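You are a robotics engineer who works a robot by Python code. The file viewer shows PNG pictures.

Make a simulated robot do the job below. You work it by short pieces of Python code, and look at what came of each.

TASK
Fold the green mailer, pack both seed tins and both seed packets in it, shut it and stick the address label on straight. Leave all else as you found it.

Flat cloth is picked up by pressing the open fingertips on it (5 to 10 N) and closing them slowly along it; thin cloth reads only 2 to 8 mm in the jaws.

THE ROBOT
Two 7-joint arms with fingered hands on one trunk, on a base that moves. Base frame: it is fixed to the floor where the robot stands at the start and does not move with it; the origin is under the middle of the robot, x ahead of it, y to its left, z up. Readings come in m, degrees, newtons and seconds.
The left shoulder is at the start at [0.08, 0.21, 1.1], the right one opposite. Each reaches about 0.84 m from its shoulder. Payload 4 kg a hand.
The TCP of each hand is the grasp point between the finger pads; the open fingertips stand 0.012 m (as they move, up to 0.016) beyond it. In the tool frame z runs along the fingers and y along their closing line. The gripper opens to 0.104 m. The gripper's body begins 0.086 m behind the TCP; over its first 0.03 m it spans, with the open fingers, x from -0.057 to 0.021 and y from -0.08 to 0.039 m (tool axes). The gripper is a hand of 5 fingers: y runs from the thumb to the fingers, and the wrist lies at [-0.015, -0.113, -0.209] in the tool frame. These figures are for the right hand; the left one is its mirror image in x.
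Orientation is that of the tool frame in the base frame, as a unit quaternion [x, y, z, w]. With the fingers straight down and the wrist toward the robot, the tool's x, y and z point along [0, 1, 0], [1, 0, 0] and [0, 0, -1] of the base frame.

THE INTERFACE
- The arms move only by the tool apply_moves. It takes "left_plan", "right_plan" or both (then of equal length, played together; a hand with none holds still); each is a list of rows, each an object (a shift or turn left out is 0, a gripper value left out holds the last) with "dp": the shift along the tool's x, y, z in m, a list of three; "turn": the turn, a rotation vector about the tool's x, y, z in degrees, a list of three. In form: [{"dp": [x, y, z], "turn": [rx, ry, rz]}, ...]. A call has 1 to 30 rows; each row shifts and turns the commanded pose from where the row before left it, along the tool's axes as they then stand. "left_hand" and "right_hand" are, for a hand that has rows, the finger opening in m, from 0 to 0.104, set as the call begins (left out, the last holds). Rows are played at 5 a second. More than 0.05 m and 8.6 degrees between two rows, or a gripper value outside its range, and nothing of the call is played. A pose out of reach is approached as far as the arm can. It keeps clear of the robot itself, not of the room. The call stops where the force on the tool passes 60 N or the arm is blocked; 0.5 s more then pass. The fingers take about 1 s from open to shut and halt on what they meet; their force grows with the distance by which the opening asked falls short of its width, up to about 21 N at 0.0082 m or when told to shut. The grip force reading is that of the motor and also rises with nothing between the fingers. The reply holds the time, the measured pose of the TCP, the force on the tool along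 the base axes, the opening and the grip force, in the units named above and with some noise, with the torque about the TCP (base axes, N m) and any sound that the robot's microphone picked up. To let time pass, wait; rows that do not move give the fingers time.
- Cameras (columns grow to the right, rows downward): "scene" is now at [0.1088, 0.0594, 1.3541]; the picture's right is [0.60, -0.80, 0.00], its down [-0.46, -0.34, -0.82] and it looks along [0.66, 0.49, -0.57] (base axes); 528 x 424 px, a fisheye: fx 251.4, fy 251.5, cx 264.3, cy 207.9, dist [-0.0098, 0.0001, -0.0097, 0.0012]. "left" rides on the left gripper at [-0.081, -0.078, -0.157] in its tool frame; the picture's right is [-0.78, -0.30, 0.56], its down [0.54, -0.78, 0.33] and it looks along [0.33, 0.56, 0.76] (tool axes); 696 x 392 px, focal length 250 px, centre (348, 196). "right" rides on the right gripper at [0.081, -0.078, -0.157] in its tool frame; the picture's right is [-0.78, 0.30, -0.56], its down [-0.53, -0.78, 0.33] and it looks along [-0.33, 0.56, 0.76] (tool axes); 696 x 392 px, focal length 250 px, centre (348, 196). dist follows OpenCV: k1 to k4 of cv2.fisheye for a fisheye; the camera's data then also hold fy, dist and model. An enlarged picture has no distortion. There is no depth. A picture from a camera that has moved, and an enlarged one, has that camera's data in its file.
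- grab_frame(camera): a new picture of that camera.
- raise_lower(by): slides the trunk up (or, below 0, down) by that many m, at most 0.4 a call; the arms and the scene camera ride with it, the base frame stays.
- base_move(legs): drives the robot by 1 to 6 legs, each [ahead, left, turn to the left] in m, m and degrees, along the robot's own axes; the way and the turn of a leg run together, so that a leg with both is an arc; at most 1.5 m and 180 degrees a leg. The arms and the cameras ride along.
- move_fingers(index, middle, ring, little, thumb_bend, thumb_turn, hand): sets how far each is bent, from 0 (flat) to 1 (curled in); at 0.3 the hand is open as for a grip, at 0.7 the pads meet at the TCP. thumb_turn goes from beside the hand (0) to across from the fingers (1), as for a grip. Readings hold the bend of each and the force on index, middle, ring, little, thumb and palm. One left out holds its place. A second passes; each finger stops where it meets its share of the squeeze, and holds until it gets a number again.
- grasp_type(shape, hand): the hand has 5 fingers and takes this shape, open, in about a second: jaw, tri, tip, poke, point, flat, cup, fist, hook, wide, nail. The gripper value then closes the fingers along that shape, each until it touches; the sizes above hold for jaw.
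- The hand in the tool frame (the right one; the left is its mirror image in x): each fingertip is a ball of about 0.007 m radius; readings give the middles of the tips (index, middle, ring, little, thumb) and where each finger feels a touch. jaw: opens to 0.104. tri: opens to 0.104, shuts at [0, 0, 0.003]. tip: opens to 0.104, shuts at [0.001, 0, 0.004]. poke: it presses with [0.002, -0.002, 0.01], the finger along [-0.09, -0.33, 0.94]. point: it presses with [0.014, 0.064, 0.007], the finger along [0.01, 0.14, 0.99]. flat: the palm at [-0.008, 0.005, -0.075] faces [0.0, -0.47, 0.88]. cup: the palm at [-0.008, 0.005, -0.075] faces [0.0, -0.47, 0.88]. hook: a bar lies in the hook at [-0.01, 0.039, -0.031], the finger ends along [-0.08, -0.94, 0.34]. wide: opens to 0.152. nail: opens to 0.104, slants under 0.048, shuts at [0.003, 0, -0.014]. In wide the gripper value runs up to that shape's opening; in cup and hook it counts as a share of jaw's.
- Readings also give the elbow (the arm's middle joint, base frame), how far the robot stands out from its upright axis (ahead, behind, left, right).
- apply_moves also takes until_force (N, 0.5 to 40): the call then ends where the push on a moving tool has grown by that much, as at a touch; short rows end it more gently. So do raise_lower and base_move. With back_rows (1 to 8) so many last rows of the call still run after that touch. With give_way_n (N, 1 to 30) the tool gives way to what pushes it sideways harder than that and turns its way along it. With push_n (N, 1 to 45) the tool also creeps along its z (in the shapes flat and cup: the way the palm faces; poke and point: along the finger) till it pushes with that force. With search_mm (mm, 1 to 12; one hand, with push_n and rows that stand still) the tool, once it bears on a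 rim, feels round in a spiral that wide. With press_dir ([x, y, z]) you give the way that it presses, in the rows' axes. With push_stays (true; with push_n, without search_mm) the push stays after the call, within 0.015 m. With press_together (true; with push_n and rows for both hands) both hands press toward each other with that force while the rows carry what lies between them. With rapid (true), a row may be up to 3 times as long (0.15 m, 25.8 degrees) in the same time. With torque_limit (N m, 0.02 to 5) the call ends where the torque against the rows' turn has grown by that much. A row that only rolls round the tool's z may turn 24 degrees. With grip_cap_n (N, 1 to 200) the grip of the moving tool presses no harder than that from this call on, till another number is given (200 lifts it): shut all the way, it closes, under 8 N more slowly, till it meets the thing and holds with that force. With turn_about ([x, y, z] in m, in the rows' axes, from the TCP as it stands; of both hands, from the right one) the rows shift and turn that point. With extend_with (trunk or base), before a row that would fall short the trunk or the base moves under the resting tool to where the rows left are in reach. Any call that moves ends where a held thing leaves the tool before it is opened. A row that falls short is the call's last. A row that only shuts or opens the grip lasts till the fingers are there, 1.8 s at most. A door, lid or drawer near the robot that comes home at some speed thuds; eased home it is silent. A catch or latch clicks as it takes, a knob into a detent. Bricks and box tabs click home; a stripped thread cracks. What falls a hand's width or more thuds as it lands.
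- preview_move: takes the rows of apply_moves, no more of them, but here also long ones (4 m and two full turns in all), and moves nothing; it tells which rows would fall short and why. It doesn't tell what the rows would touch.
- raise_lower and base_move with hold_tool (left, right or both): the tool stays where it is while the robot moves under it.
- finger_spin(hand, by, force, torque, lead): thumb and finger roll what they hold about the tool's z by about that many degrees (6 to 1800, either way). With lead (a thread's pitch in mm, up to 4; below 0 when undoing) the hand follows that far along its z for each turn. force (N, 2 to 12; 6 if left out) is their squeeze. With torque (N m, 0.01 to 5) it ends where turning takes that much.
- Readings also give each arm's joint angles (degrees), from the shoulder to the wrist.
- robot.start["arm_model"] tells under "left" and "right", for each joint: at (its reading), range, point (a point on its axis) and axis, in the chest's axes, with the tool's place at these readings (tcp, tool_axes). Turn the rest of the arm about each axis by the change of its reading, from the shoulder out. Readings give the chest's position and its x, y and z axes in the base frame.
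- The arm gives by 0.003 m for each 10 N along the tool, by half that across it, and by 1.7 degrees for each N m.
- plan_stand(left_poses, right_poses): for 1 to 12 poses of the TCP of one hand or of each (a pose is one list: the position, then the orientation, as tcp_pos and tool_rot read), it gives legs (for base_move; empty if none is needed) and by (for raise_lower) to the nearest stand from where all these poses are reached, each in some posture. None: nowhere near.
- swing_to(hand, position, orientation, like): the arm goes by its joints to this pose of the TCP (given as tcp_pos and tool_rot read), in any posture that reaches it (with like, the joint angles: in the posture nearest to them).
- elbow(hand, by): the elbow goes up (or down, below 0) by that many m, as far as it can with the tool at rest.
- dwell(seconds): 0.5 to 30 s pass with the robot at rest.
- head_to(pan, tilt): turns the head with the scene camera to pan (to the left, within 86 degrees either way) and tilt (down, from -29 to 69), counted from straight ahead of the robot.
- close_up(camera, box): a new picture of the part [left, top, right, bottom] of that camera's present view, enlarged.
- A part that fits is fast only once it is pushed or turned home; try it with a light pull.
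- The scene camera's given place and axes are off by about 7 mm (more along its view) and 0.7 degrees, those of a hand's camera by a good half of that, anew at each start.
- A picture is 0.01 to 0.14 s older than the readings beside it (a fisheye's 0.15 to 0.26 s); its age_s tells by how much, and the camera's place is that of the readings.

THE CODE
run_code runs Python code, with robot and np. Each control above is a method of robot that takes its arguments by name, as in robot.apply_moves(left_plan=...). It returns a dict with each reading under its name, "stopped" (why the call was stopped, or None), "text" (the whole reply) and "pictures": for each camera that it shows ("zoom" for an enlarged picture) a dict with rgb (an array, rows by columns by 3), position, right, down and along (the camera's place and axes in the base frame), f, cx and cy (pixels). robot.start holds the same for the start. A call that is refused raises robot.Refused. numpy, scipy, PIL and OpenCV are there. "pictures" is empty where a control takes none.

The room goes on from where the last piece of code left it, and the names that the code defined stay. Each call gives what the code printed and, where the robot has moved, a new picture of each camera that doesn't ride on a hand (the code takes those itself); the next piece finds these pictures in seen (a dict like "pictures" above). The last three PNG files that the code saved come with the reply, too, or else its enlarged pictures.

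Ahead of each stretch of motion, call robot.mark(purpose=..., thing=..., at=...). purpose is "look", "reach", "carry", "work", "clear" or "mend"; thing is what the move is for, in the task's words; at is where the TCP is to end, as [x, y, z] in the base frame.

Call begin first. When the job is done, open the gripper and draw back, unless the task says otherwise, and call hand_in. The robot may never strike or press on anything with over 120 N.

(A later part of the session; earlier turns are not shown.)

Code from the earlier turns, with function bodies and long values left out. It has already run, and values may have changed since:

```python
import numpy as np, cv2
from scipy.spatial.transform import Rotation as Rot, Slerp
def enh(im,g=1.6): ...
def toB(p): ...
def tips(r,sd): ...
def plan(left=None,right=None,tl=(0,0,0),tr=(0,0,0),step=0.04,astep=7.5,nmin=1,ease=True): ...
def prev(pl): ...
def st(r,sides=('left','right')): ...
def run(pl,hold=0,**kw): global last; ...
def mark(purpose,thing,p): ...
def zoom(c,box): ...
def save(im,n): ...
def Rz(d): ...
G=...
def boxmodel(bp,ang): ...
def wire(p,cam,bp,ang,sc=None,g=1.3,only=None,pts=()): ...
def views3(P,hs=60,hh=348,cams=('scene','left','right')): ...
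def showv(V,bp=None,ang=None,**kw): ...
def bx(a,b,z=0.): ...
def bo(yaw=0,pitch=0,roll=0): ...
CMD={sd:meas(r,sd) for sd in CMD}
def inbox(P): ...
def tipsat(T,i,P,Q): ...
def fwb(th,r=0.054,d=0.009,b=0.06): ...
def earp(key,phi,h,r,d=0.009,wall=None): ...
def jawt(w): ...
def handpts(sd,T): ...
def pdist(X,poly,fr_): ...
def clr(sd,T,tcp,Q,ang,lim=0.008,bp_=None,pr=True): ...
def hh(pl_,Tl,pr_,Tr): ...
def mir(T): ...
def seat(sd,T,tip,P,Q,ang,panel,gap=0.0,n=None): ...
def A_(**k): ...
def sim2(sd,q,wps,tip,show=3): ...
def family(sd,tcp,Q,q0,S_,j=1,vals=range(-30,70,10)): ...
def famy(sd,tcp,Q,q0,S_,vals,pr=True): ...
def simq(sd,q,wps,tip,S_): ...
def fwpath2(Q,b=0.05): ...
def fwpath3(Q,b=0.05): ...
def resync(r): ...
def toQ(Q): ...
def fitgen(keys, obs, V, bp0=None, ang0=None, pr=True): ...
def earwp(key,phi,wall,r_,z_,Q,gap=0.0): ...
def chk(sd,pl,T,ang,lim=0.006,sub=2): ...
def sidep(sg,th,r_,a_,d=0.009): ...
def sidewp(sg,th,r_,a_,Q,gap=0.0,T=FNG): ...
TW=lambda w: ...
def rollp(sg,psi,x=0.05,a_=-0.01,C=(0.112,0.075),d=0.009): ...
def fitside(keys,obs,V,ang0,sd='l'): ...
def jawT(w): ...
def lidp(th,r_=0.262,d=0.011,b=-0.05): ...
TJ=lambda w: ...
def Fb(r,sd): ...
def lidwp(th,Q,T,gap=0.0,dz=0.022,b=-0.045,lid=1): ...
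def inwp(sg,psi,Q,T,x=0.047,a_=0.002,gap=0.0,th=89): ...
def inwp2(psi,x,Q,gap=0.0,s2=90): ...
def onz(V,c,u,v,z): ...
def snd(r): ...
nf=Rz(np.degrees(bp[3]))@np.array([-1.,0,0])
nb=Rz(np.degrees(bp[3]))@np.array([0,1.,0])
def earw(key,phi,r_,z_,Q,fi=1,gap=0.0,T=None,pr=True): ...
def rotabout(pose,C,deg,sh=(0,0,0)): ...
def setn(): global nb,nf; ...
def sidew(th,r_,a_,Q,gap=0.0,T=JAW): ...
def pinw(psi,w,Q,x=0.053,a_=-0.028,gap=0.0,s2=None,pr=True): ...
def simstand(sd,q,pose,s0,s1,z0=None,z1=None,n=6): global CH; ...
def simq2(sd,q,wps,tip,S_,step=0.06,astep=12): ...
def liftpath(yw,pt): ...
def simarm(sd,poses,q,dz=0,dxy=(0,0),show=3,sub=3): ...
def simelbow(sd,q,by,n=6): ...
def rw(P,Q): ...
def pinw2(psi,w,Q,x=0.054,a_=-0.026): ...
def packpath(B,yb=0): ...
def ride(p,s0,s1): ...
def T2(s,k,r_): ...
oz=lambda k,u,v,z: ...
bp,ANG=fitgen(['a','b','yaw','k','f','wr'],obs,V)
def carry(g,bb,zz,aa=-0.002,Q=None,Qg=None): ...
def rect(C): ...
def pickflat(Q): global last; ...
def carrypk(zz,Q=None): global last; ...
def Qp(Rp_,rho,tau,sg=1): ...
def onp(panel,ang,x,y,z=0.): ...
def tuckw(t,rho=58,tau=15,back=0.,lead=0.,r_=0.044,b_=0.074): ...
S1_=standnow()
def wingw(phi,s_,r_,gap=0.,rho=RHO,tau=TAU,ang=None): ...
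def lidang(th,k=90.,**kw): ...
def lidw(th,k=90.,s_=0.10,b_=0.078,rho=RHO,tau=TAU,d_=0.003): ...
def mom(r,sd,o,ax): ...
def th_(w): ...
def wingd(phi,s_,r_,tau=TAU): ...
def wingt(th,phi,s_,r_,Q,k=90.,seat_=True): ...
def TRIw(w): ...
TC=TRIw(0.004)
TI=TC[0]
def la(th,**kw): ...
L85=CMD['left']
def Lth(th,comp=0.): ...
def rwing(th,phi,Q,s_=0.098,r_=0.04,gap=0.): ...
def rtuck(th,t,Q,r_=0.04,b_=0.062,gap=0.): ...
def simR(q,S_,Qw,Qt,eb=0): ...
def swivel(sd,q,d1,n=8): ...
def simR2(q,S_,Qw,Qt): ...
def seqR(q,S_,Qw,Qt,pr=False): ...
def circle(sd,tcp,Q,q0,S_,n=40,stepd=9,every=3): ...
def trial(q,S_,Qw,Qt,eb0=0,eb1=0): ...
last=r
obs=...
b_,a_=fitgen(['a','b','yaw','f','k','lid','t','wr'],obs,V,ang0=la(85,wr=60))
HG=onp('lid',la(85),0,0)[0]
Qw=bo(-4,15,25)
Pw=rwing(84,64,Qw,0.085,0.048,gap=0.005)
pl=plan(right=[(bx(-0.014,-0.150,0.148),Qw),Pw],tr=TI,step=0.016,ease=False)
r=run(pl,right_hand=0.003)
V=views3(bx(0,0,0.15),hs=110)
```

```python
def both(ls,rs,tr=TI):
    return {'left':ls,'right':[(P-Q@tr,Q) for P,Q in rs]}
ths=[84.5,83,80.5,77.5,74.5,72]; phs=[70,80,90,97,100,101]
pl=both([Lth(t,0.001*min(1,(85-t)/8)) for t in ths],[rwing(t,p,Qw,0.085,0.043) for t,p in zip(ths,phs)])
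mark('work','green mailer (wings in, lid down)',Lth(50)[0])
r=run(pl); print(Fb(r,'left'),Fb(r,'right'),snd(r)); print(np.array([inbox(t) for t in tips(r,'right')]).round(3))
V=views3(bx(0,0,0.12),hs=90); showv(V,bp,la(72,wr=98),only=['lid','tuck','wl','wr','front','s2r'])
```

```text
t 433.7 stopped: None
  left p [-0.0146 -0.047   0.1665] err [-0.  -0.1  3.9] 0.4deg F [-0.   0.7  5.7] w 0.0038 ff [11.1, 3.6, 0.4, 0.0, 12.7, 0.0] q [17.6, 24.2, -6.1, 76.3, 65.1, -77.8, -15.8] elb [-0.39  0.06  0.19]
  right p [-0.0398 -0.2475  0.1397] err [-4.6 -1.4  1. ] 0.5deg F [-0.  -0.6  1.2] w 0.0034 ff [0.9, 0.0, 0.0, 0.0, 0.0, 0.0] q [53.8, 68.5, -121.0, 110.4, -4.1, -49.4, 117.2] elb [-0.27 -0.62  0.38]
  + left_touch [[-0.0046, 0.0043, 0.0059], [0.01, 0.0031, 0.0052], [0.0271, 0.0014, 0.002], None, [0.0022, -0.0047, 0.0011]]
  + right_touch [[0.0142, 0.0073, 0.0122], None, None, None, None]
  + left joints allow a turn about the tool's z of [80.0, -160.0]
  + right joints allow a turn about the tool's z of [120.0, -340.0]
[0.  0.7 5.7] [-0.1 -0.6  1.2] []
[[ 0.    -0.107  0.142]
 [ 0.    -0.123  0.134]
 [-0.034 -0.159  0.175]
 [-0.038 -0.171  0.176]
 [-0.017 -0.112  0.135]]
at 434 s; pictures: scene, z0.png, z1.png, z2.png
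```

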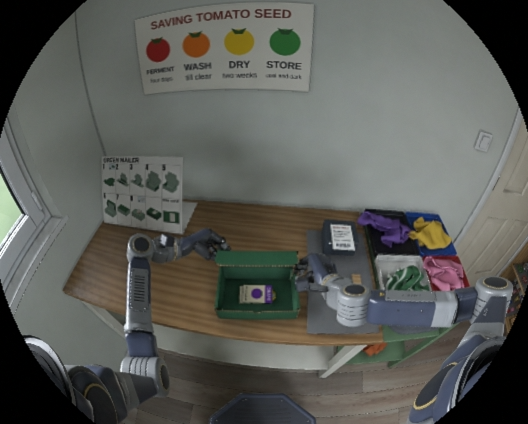

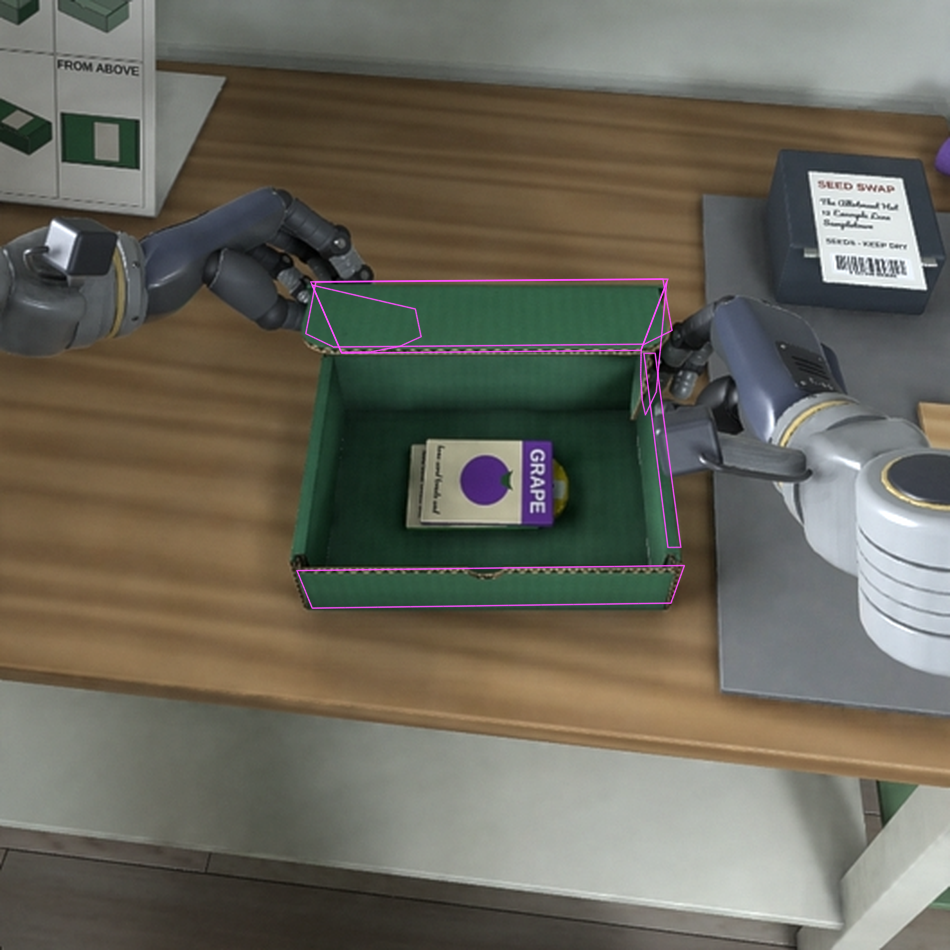

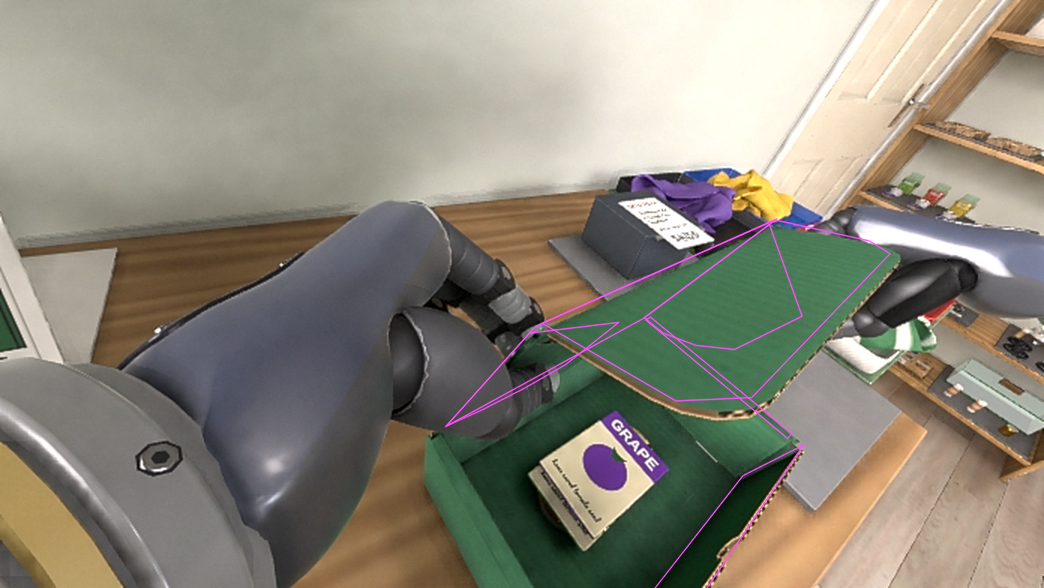

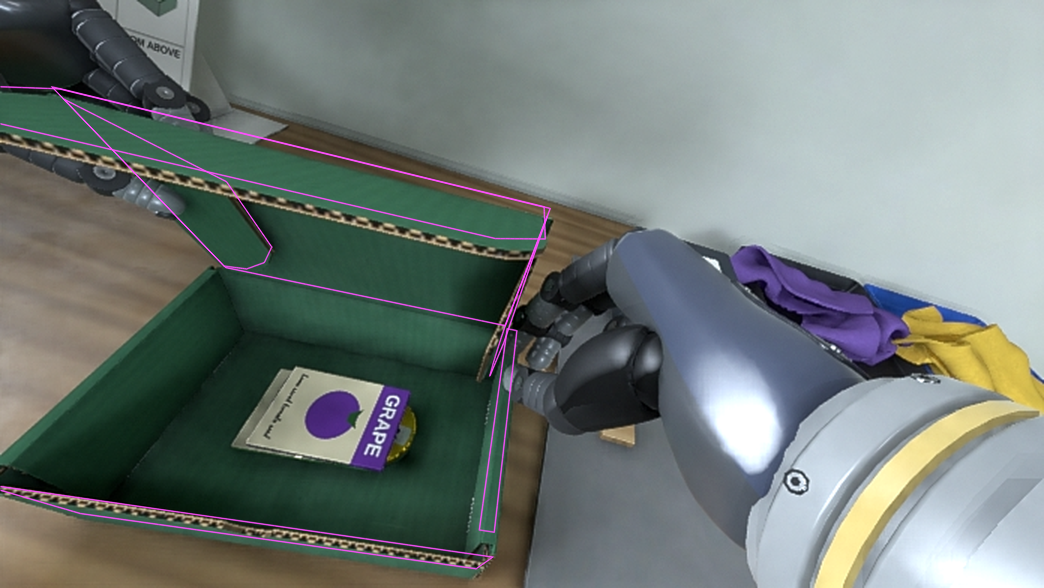

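```python
ths=[67,62,57,52,47]; phs=[100,100,99,98,96]
pl=both([Lth(t,0.001) for t in ths],[rwing(t,p,Qw,0.088,0.041) for t,p in zip(ths,phs)])
print(clr('right',TC,*pl['right'][-1],la(47,wr=96),0.02))
r=run(pl); print(Fb(r,'left'),Fb(r,'right'),snd(r)); print(np.array([inbox(t) for t in tips(r,'right')]).round(3))
V=views3(bx(0,0,0.10),hs=80); showv(V,bp,la(47,wr=96),only=['lid','tuck','wl','wr','front','s2r'])
```

```text
{'lid': ('i3', 16), 'tuck': ('t2', 19), 'wr': ('i7', 0)}
t 435.3 stopped: None
  left p [-0.0502 -0.0507  0.1437] err [-1.7  0.2  3.9] 0.1deg F [-2.5  1.2  5.5] w 0.0038 ff [11.6, 3.8, 0.3, 0.1, 12.9, 0.0] q [18.6, 9.1, -3.0, 83.2, 78.4, -69.8, -48.8] elb [-0.46  0.03  0.18]
  right p [-0.0605 -0.2519  0.1086] err [-3.3  0.8  1.3] 0.5deg F [ 0.5 -0.9 -0.4] w 0.0044 ff [0.7, 0.0, 0.1, 0.0, 0.0, 0.0] q [57.8, 63.3, -126.7, 109.5, -13.1, -48.6, 119.7] elb [-0.29 -0.63  0.35]
  + left_touch [[-0.0053, 0.0046, 0.005], [0.0102, 0.003, 0.0049], None, None, [0.0026, -0.0039, 0.0007]]
  + right_touch [[0.0139, 0.0085, 0.0116], None, None, None, None]
  + left joints allow a turn about the tool's z of [130.0, -200.0]
  + right joints allow a turn about the tool's z of [120.0, -330.0]
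[-2.4  1.5  5.5] [ 0.4 -0.9 -0.4] []
[[-0.02  -0.108  0.11 ]
 [-0.021 -0.125  0.103]
 [-0.055 -0.161  0.144]
 [-0.059 -0.173  0.145]
 [-0.038 -0.114  0.104]]
at 435 s; pictures: scene, z0.png, z1.png, z2.png
```

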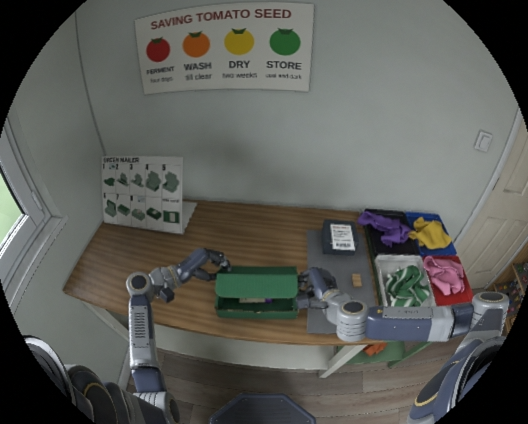

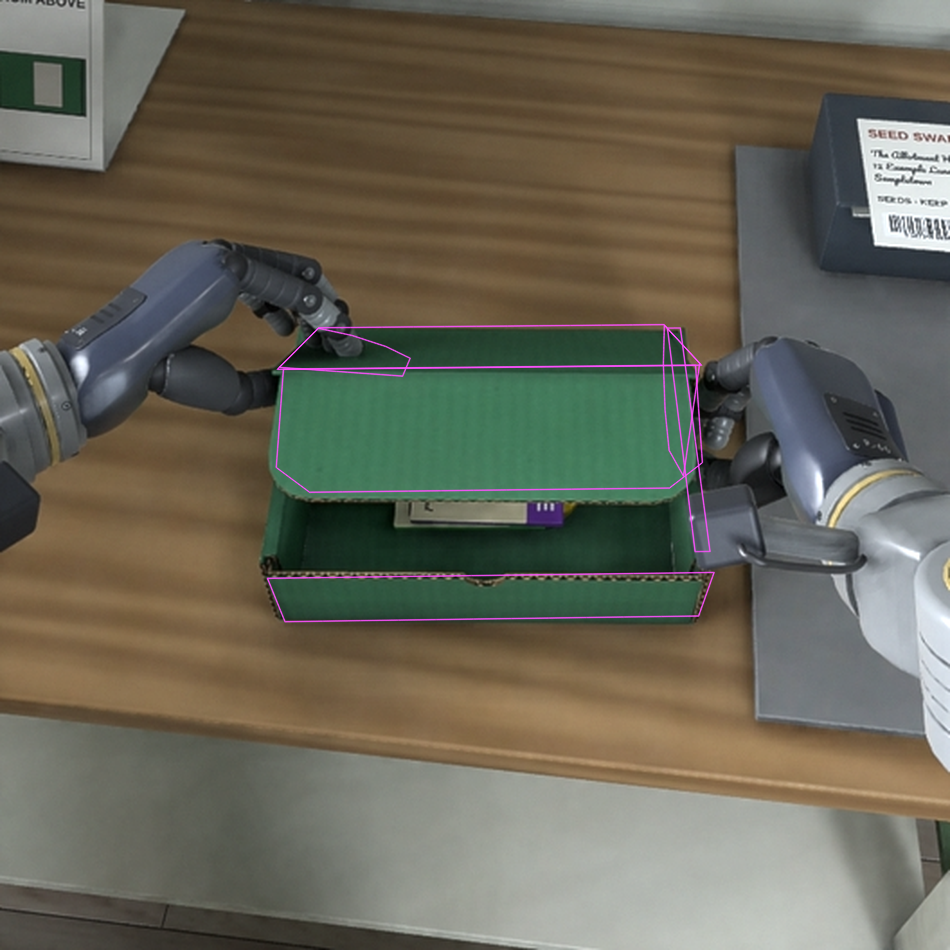

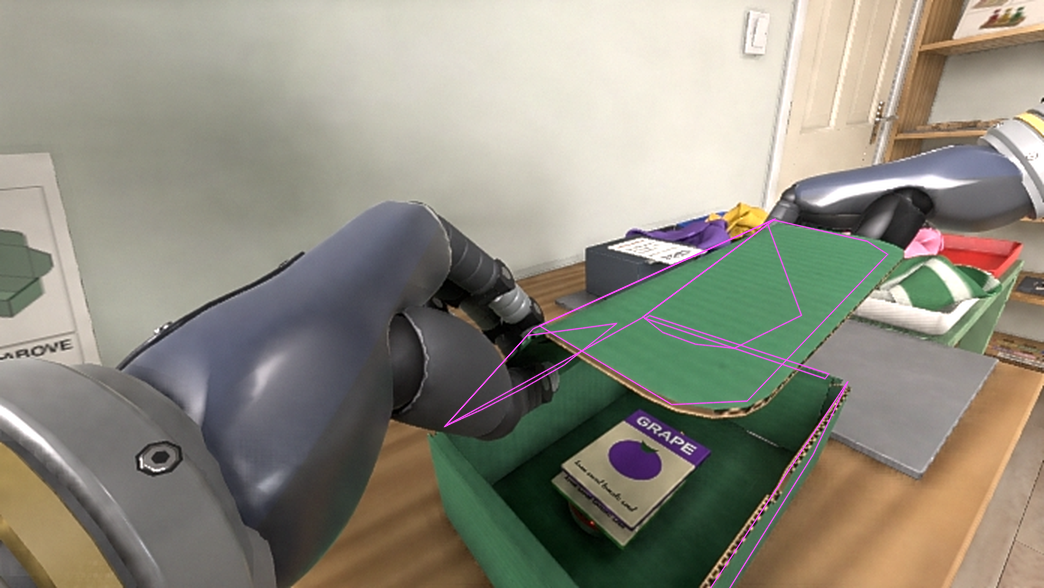

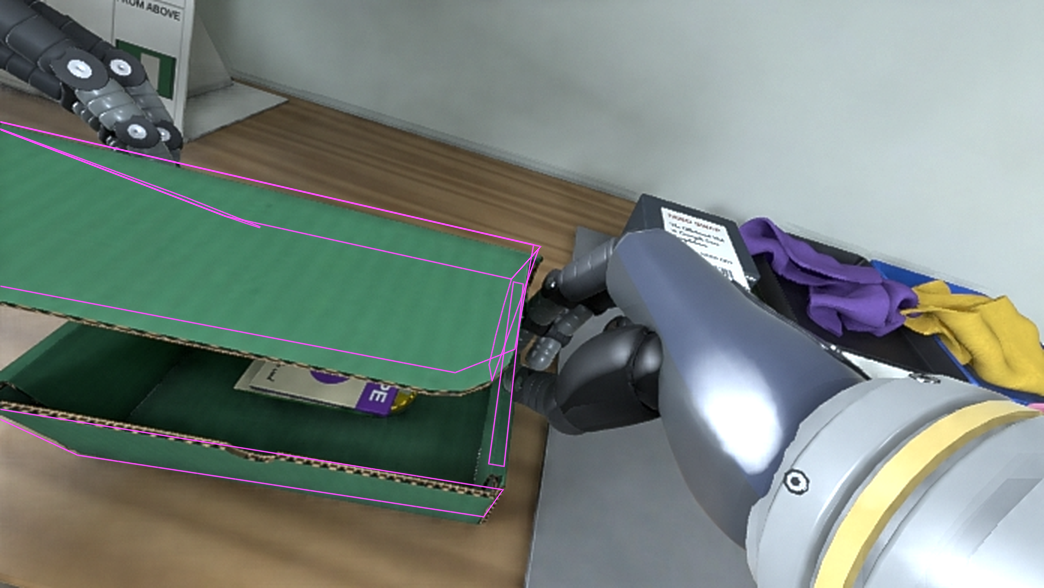

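```python
obs=[(('front',2),'scene',262,574),(('front',1),'scene',708,571),(('front',1),'right',502,493),(('front',0),'right',481,522),(('lid',1),'scene',699,369),(('lid',2),'scene',272,373),(('lid',1),'right',540,257),(('front',1),'left',845,385),(('tuck',2,3),'scene',500,501),(('tuck',2,3),'right',200,347),(('tuck',2,3),'left',820,345),(('lid',2),'left',528,326),(('front',0),'scene',697,621),(('lid',0,3),'scene',500,330),(('front',1,2),'right',100,425),(('front',1,2),'left',740,540)]
for LT in (0.062,0.065,0.068):
    G['LT']=LT; b_,a_=fitgen(['a','b','yaw','f','k','lid','t'],obs,V,ang0=la(46,wr=96))
G['LT']=0.065; b_,a_=fitgen(['a','b','yaw','f','k','lid','t'],obs,V,ang0=la(46,wr=96))
showv(V,b_,a_,only=['lid','tuck','wr','front','s2r','s2l'])
```

```text
{'a': -45.8, 'b': -131.7, 'yaw': 6.1, 'f': 86.0, 'k': 91.9, 'lid': 41.0, 't': 67.0} res [0.8, 1.3, 1.6, 0.6, 0.8, 0.9, 2.6, 2.6, 0.2, 0.1, 0.4, 2.4, 0.3, 0.0, 0.9, 0.2]
{'a': -45.6, 'b': -131.8, 'yaw': 6.0, 'f': 85.9, 'k': 91.4, 'lid': 41.4, 't': 57.6} res [0.8, 1.3, 1.5, 0.5, 0.5, 1.2, 2.9, 2.7, 0.3, 0.6, 0.8, 1.9, 0.3, 0.4, 1.0, 0.3]
{'a': -45.5, 'b': -131.8, 'yaw': 6.0, 'f': 85.8, 'k': 91.4, 'lid': 41.5, 't': 50.5} res [0.8, 1.3, 1.5, 0.6, 0.5, 1.3, 2.8, 2.7, 0.2, 1.1, 1.7, 1.8, 0.3, 0.4, 1.1, 0.3]
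{'a': -45.6, 'b': -131.8, 'yaw': 6.0, 'f': 85.9, 'k': 91.4, 'lid': 41.4, 't': 57.6} res [0.8, 1.3, 1.5, 0.5, 0.5, 1.2, 2.9, 2.7, 0.3, 0.6, 0.8, 1.9, 0.3, 0.4, 1.0, 0.3]
at 435 s; pictures: z0.png, z1.png, z2.png
```

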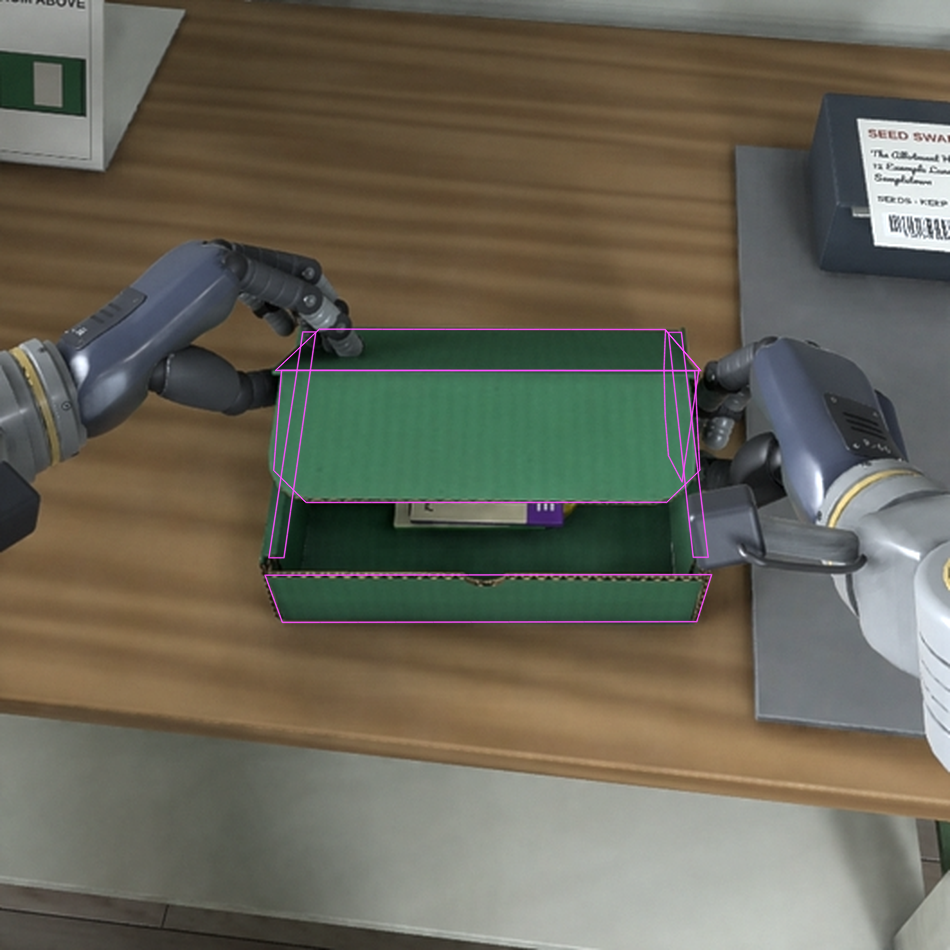

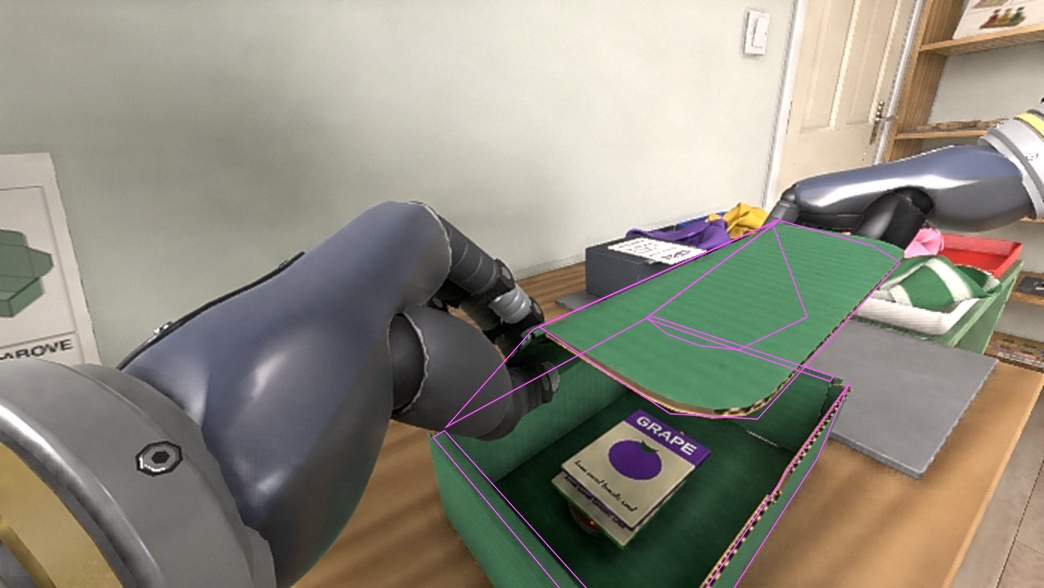

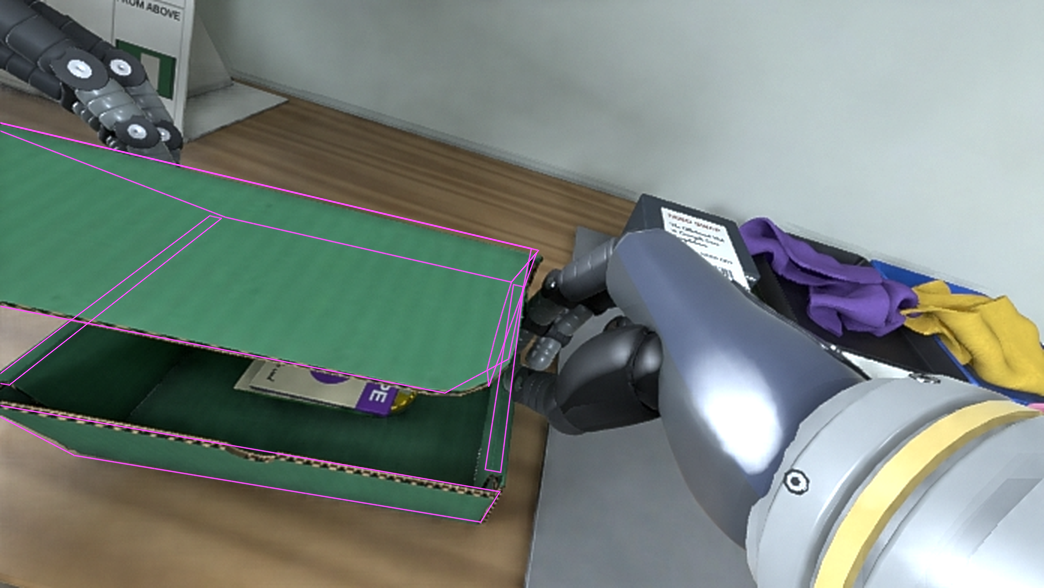

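```python
G['LT']=0.0654; bp[:]=b_; setn(); ANG.update(f=86,t=56,wr=88,k=91.4,lid=41.4)
def la(th,**kw): return lidang(th,91.4,**kw)
HG=onp('lid',la(47),0,0)[0]; L47=CMD['left']
def Lth(th,comp=0.):
    Rr=Rot.from_rotvec(-nb*np.radians(47-th)).as_matrix(); s_=onp('lid',la(th),0,0)[1][:,0]
    return (HG+Rr@(L47[0]-HG)-comp*s_,Rr@L47[1])
Qt=bo(6,25)
Pt=rtuck(30,56,Qt,0.038,0.06,gap=0.006); print(inbox(Pt[0]))
wr_=[(bx(-0.025,-0.130,0.125),Qw),(bx(-0.045,-0.125,0.175),bo(0,18,20)),(bx(-0.065,-0.06,0.19),bo(3,22,10)),(bx(-0.088,0.03,0.17),Qt),Pt]
pr=plan(right=wr_,tr=TI)['right']; n=len(pr)
ths=np.interp(np.arange(n),[0,1,n-4,n-1],[47,46,30,30])
pl={'left':[Lth(t,-0.0025*(47-t)/17) for t in ths],'right':pr}
for t,p,q in zip(ths,pr,pl['left']): print(round(t),clr('right',TC,*p,la(t),0.015),hh(q,mir(jawT(0.004)),p,TC))
print(simq('right',np.array(last['right_joint angles']),wr_+[rtuck(30,107,Qt,0.038,0.06)],TI,S1_)[1]); r=prev(pl)
for t in (56,80,107):
    P,Q=rtuck(30,t,Qt,0.038,0.06); print(t,inbox(P).round(3),clr('right',TC,P-Q@TI,Q,la(30,t=t),0.02),hh(Lth(30),mir(jawT(0.004)),(P-Q@TI,Q),TC))
```

```text
[-0.09265002  0.06        0.14331959]
47 {'wr': ('i7', 10)} ('r7', 'i7', 180)
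46 {'wr': ('i7', 12)} ('r7', 'i7', 179)
42 {'lid': ('i7', 14), 'tuck': ('i7', 13)} ('l7', 'i7', 172)
38 {} ('l7', 'i7', 141)
34 {} ('l7', 'i7', 109)
30 {} ('l7', 'i7', 80)
30 {} ('l7', 'i7', 55)
30 {} ('l7', 'i7', 39)
30 {'tuck': ('m7', 6)} ('l7', 'i6', 37)
ey0.25 err0.000 q4min98 marg15 q[   4.   55. -113.   98.   -9.  -92.  107.]
9 rows: every row is in reach
left fingertips at the last pose, as now bent (base frame): [[0.483, 0.611, 0.926], [0.488, 0.624, 0.921], [0.492, 0.641, 0.916], [0.49, 0.66, 0.917], [0.474, 0.617, 0.911]]
right fingertips at the last pose, as now bent (base frame): [[0.415, 0.559, 0.945], [0.426, 0.544, 0.945], [0.402, 0.508, 0.991], [0.405, 0.497, 0.997], [0.407, 0.542, 0.938]]
56 [-0.09   0.06   0.138] {'tuck': ('m7', 0)} ('l7', 'i6', 37)
80 [-0.084  0.06   0.123] {'tuck': ('m7', 0)} ('l7', 'i5', 30)
107 [-0.07   0.06   0.111] {'lid': ('m4', 7), 'tuck': ('m7', 0)} ('l7', 'i4', 17)
at 435 s; pictures: scene
```

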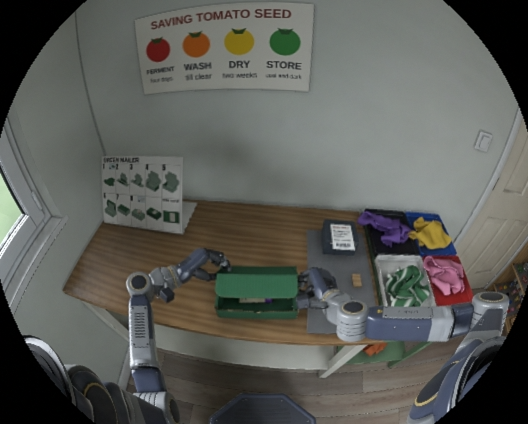

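```python
Qt=bo(-3,29)
for t in (56,80,107):
    P,Q=rtuck(30,t,Qt,0.038,0.058); print(t,inbox(P).round(3),clr('right',TC,P-Q@TI,Q,la(30,t=t),0.02),hh(Lth(30),mir(jawT(0.004)),(P-Q@TI,Q),TC))
Pt=rtuck(30,56,Qt,0.038,0.058,gap=0.006)
wr_=[(bx(-0.025,-0.132,0.125),Qw),(bx(-0.045,-0.127,0.175),bo(-3,18,20)),(bx(-0.062,-0.06,0.19),bo(-3,23,10)),(bx(-0.086,0.03,0.17),Qt),Pt]
s_=simq('right',np.array(last['right_joint angles']),wr_+[rtuck(30,107,Qt,0.038,0.058)],TI,S1_)[1]; print(s_)
pr=plan(right=wr_,tr=TI,step=0.035)['right']; n=len(pr)
ths=np.interp(np.arange(n),[0,1,n-4,n-1],[47,46,30,30])
pl={'left':[Lth(t,-0.0025*(47-t)/17) for t in ths],'right':pr}
r=prev(pl)
if 'every row' in r['text']:
    mark('reach','green mailer (tuck flap)',pr[-1][0])
    r=run(pl); print(Fb(r,'left'),Fb(r,'right'),snd(r)); print(np.array([inbox(t) for t in tips(r,'right')]).round(3))
    V=views3(bx(0,0,0.10),hs=80); showv(V,bp,la(30),only=['lid','tuck','wr','front','s2r'])
```

```text
56 [-0.09   0.058  0.137] {'tuck': ('t8', 0)} ('l7', 'i6', 37)
80 [-0.082  0.058  0.122] {'tuck': ('m7', 0)} ('l7', 'i5', 30)
107 [-0.068  0.058  0.111] {'lid': ('m4', 9), 'tuck': ('i7', 0)} ('l7', 'i4', 17)
ey0.22 err0.000 q4min92 marg6 q[  -3.   51. -108.   92.  -13. -101.  109.]
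10 rows: every row is in reach
left fingertips at the last pose, as now bent (base frame): [[0.483, 0.611, 0.926], [0.488, 0.624, 0.921], [0.492, 0.64, 0.916], [0.49, 0.66, 0.917], [0.474, 0.617, 0.911]]
right fingertips at the last pose, as now bent (base frame): [[0.416, 0.558, 0.944], [0.424, 0.541, 0.944], [0.393, 0.508, 0.988], [0.393, 0.496, 0.993], [0.406, 0.542, 0.936]]
t 437.9 stopped: None
  left p [-0.069  -0.0535  0.1203] err [-2.1 -0.7  1.7] 0.5deg F [-0.8 -0.2  1.9] w 0.0038 ff [11.1, 3.9, 0.6, 0.0, 13.0, 0.0] q [18.8, 3.1, -1.3, 78.4, 93.3, -69.8, -77.8] elb [-0.49  0.02  0.17]
  right p [-0.1573 -0.0946  0.1418] err [-4.6 -1.8  0.3] 0.5deg F [-0.4 -0.5  0.1] w 0.004 ff [0.0, 0.1, 0.1, 0.0, 0.0, 0.1] q [-3.6, 49.2, -105.6, 99.4, -15.8, -109.4, 105.4] elb [-0.21 -0.38  0.28]
  + left_touch [[-0.0047, 0.0036, 0.0049], [0.0106, 0.0028, 0.0049], [0.0273, 0.0005, 0.0014], None, [0.0017, -0.0041, 0.0004]]
  + left joints allow a turn about the tool's z of [120.0, -210.0]
  + right joints allow a turn about the tool's z of [140.0, -120.0]
[-0.9 -0.1  1.9] [-0.5 -0.4  0.1] []
[[-0.098  0.057  0.143]
 [-0.097  0.039  0.142]
 [-0.142  0.024  0.186]
 [-0.147  0.014  0.192]
 [-0.113  0.049  0.135]]
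at 438 s; pictures: scene, z0.png, z1.png, z2.png
```

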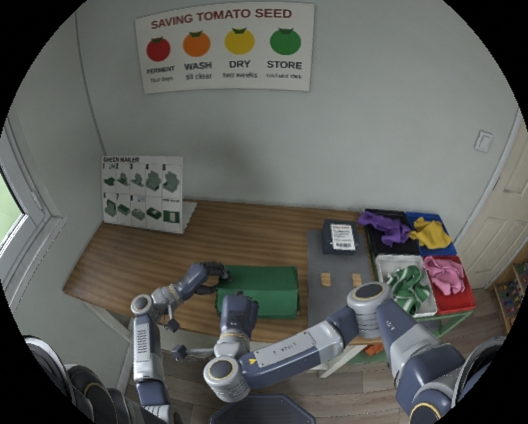

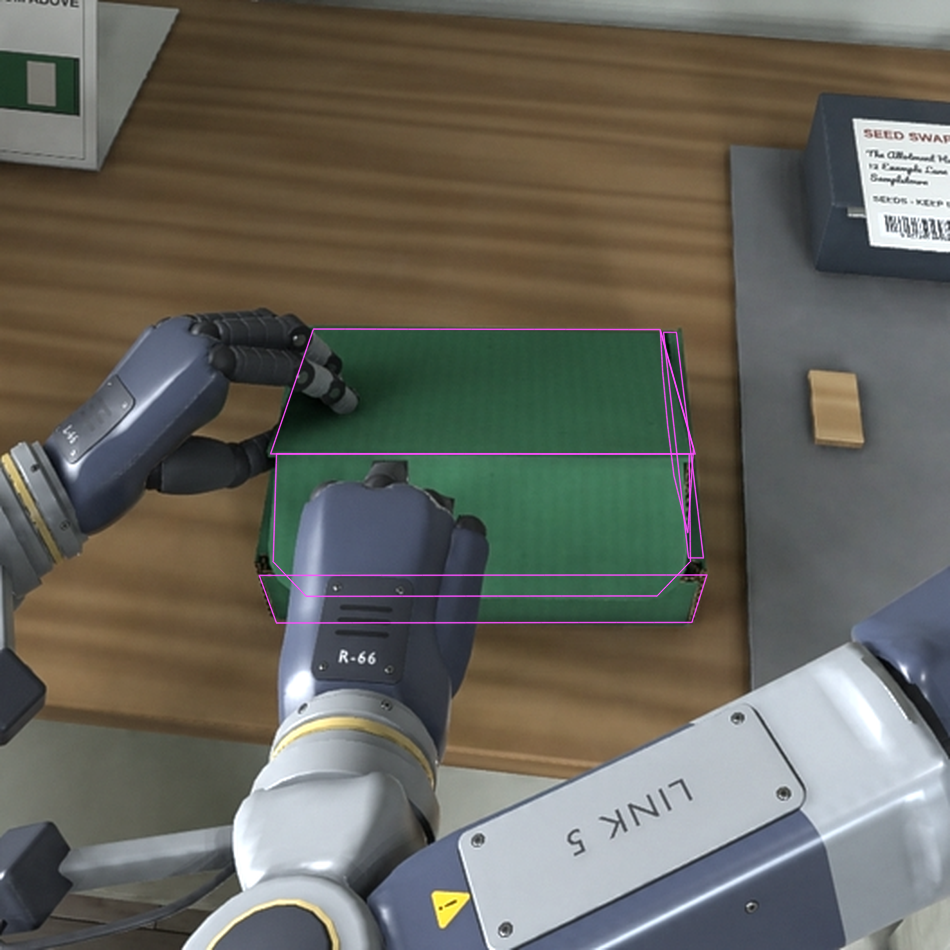

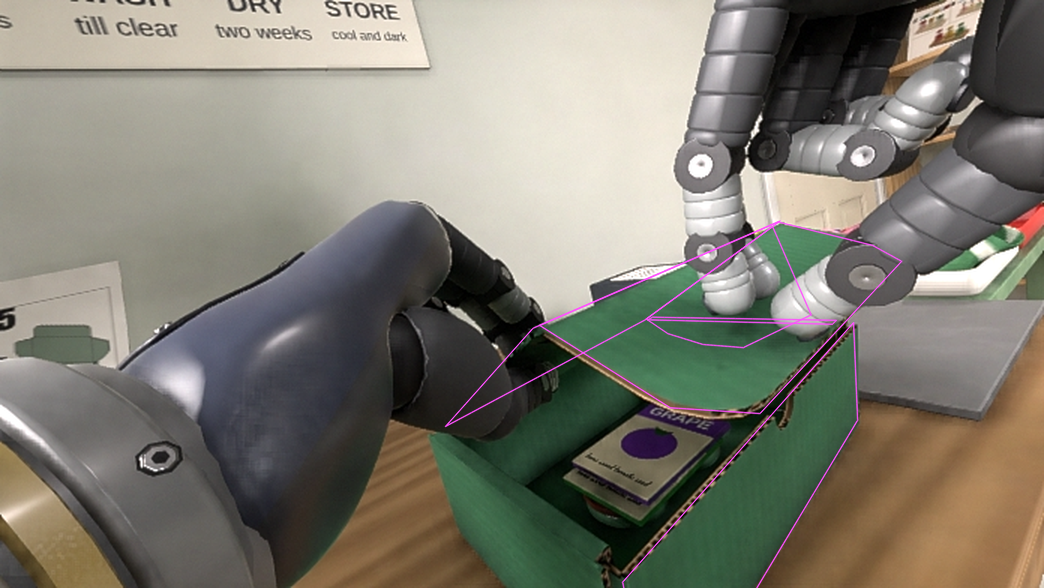

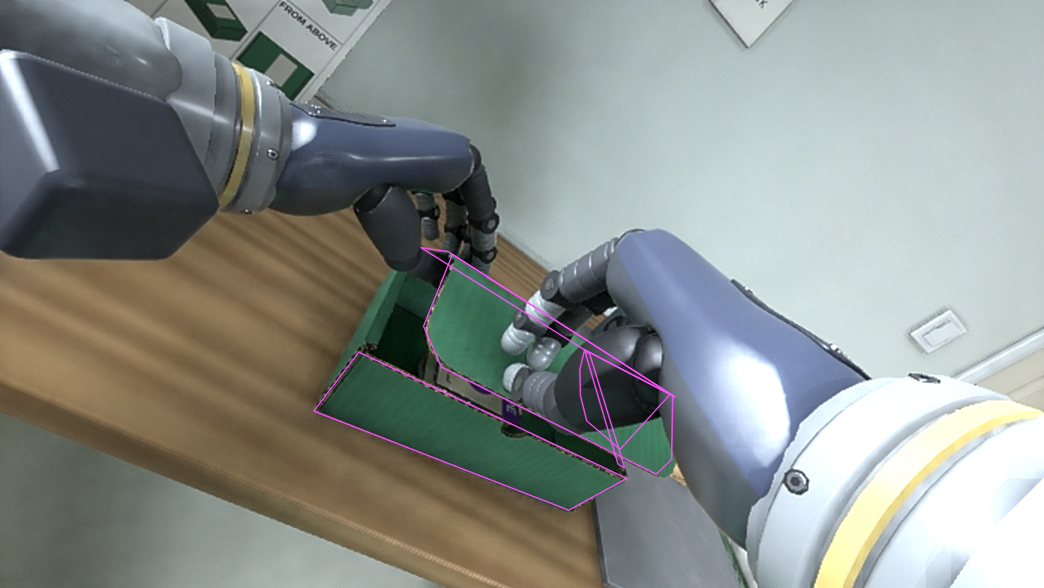

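```python
def off(w,da=0.,dz=0.): return (w[0]-nf*da+np.array([0,0,dz]),w[1])
wr_=[off(rtuck(30,62,Qt,0.038,0.058),0.003),off(rtuck(30,78,Qt,0.037,0.058),0.005),off(rtuck(30,93,Qt,0.036,0.058),0.006),off(rtuck(30,106,Qt,0.035,0.058),0.007)]
pl=plan(right=wr_,tr=TI,step=0.009,ease=False)
mark('work','green mailer (tuck flap in)',pl['right'][-1][0])
r=run(pl); st(r,['left']); print(Fb(r,'left'),Fb(r,'right'),snd(r)); print(np.array([inbox(t) for t in tips(r,'right')]).round(3))
V=views3(bx(0,0,0.10),hs=80); showv(V,bp,la(30,t=104),only=['lid','tuck','front','s2r'])
```

```text
t 439.4 stopped: None
  right p [-0.1266 -0.0914  0.1146] err [-5.3 -1.9  2.2] 0.6deg F [-6.4 -2.3  3. ] w 0.0035 ff [3.0, 4.2, 0.1, 0.0, 0.0, 0.0] q [-1.5, 49.3, -107.2, 93.0, -15.6, -101.7, 107.8] elb [-0.21 -0.39  0.28]
  + left_touch [[-0.0062, 0.0046, 0.0047], [0.0102, 0.0031, 0.0044], [0.0272, 0.0017, 0.002], None, [0.0014, -0.0052, 0.0011]]
  + right_touch [[0.0039, 0.0086, 0.0109], [-0.0062, 0.0245, 0.0005], None, None, None]
  + right joints allow a turn about the tool's z of [130.0, -110.0]
t 439.4 stopped: None
  left p [-0.0655 -0.0492  0.1178] err [ 1.5  3.6 -0.8] 0.7deg F [ 5.8  2.6 -2.9] w 0.005 ff [9.0, 2.9, 1.3, 0.0, 12.6, 0.0] q [18.8, 3.3, -1.2, 77.7, 93.3, -69.4, -78.3] elb [-0.49  0.02  0.18]
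  + left_touch [[-0.0062, 0.0046, 0.0047], [0.0102, 0.0031, 0.0044], [0.0272, 0.0017, 0.002], None, [0.0014, -0.0052, 0.0011]]
  + right_touch [[0.0039, 0.0086, 0.0109], [-0.0062, 0.0245, 0.0005], None, None, None]
  + right joints allow a turn about the tool's z of [130.0, -110.0]
[ 6.   1.9 -2.9] [-6.6 -1.6  3. ] []
[[-0.068  0.056  0.115]
 [-0.069  0.039  0.115]
 [-0.111  0.024  0.159]
 [-0.116  0.014  0.165]
 [-0.082  0.049  0.108]]
at 440 s; pictures: scene, z0.png, z1.png, z2.png
```

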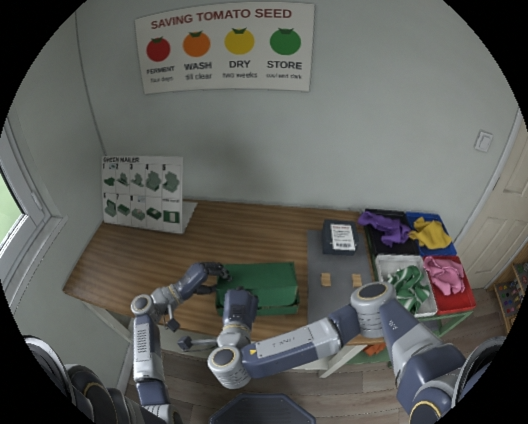

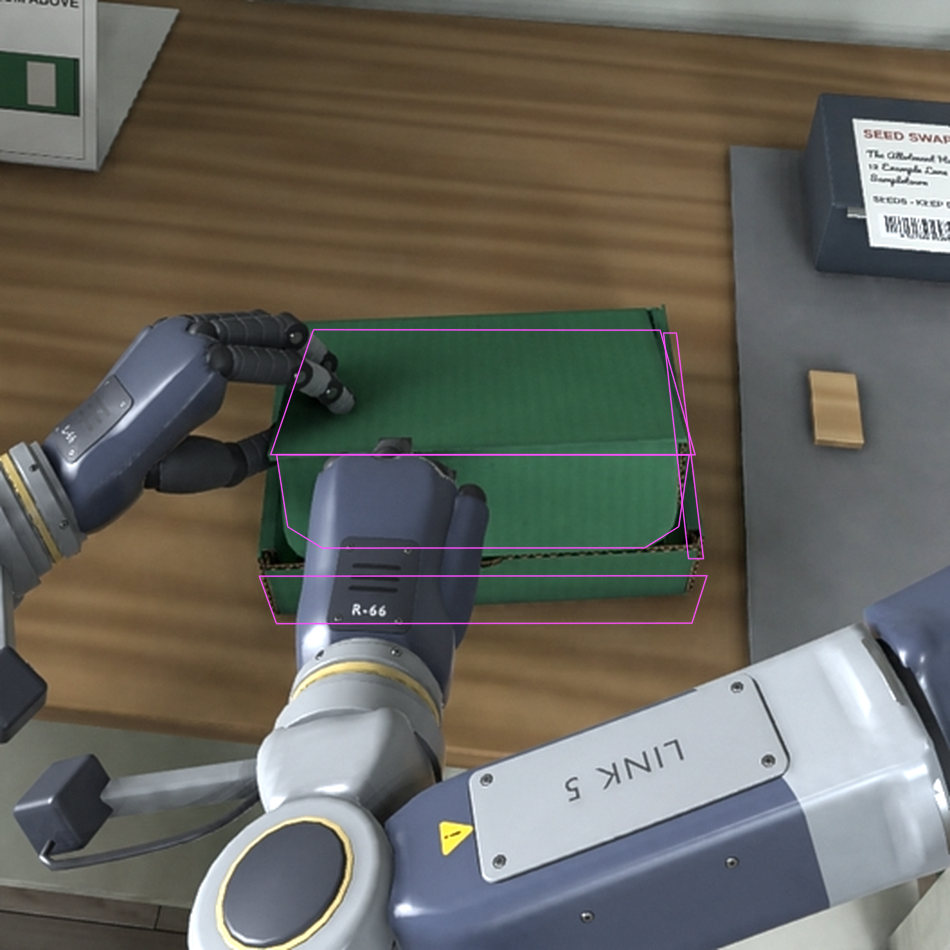

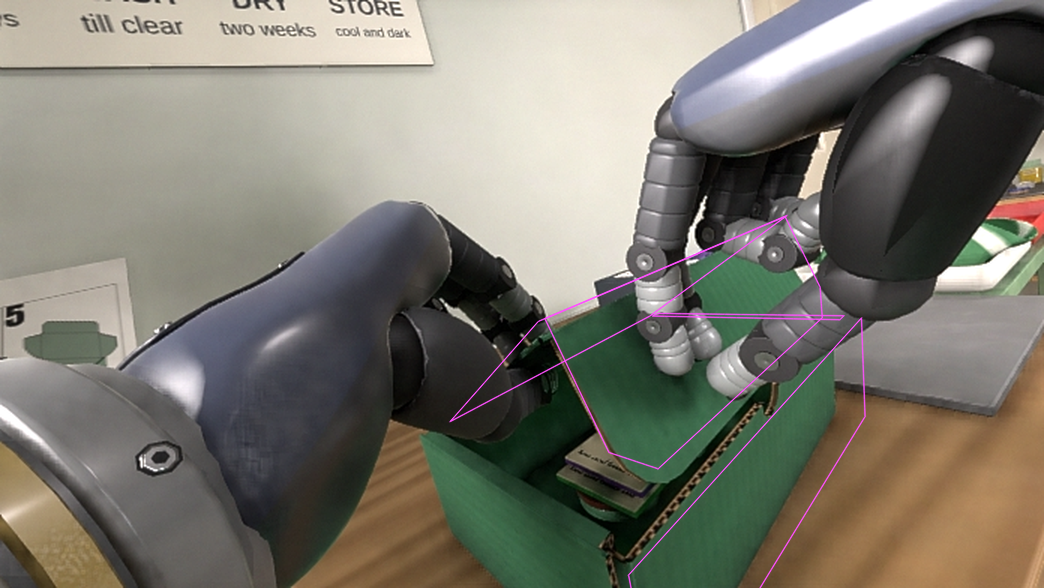

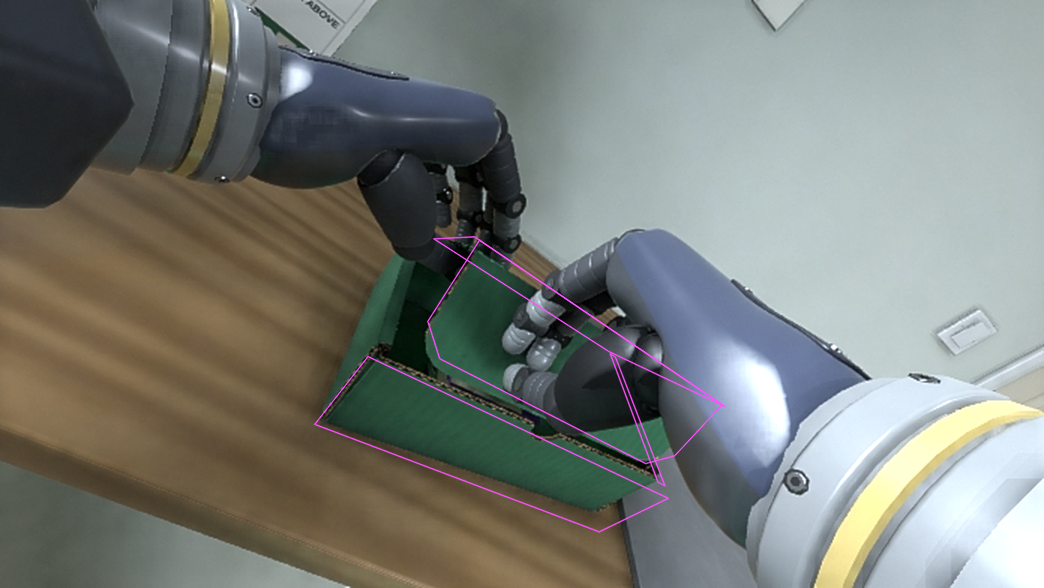

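```python
obs=[(('front',2),'scene',262,566),(('front',1),'scene',700,544),(('front',0),'scene',689,591),(('front',3),'scene',276,614),(('front',0),'right',598,511),(('front',3),'right',325,421),(('front',2),'right',374,351),(('front',2),'left',615,557),(('lid',1),'scene',684,438),(('lid',0),'scene',648,309),(('lid',2),'left',535,334),(('tuck',2,3),'left',712,440),(('tuck',2,3),'right',480,396),(('tuck',2,3),'right',600,432),(('tuck',4,5),'left',590,408),(('tuck',4,5),'right',443,305),(('front',1,2),'left',700,470),(('front',1,2),'right',600,452),(('lid',1,2),'scene',520,446)]
bp0=np.r_[bp,0.]
b_,a_=fitgen(['a','b','yaw','f','k','lid','t'],obs,V,ang0=la(28,t=95))
M=boxmodel(b_,a_)[0]; Rb_=Rz(-np.degrees(b_[3])); print('tuck tip',(Rb_@(M['tuck'][3]-[b_[0],b_[1],0])).round(4),'front top',(Rb_@(M['front'][2]-[b_[0],b_[1],0])).round(4))
z=zoom('left',[370,220,560,400-8]); save(enh(z['rgb'],1.6),'z2.png')
save(wire(V['left'],'left',b_,a_,g=1.6,only=['lid','tuck','front']),'z0.png'); save(wire(V['right'],'right',b_,a_,only=['lid','tuck','front']),'z1.png')
```

```text
{'a': -35.5, 'b': -128.3, 'yaw': 8.8, 'f': 86.2, 'k': 91.1, 'lid': 61.3, 't': 90.8} res [0.4, 1.7, 1.0, 1.2, 2.2, 3.3, 0.3, 1.4, 2.2, 0.3, 1.0, 0.1, 3.5, 6.4, 0.7, 0.9, 0.7, 1.0, 0.7]
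tuck tip [-0.0835  0.085   0.0821] front top [-0.0792  0.118   0.0718]
at 440 s; pictures: z2.png, z0.png, z1.png
```

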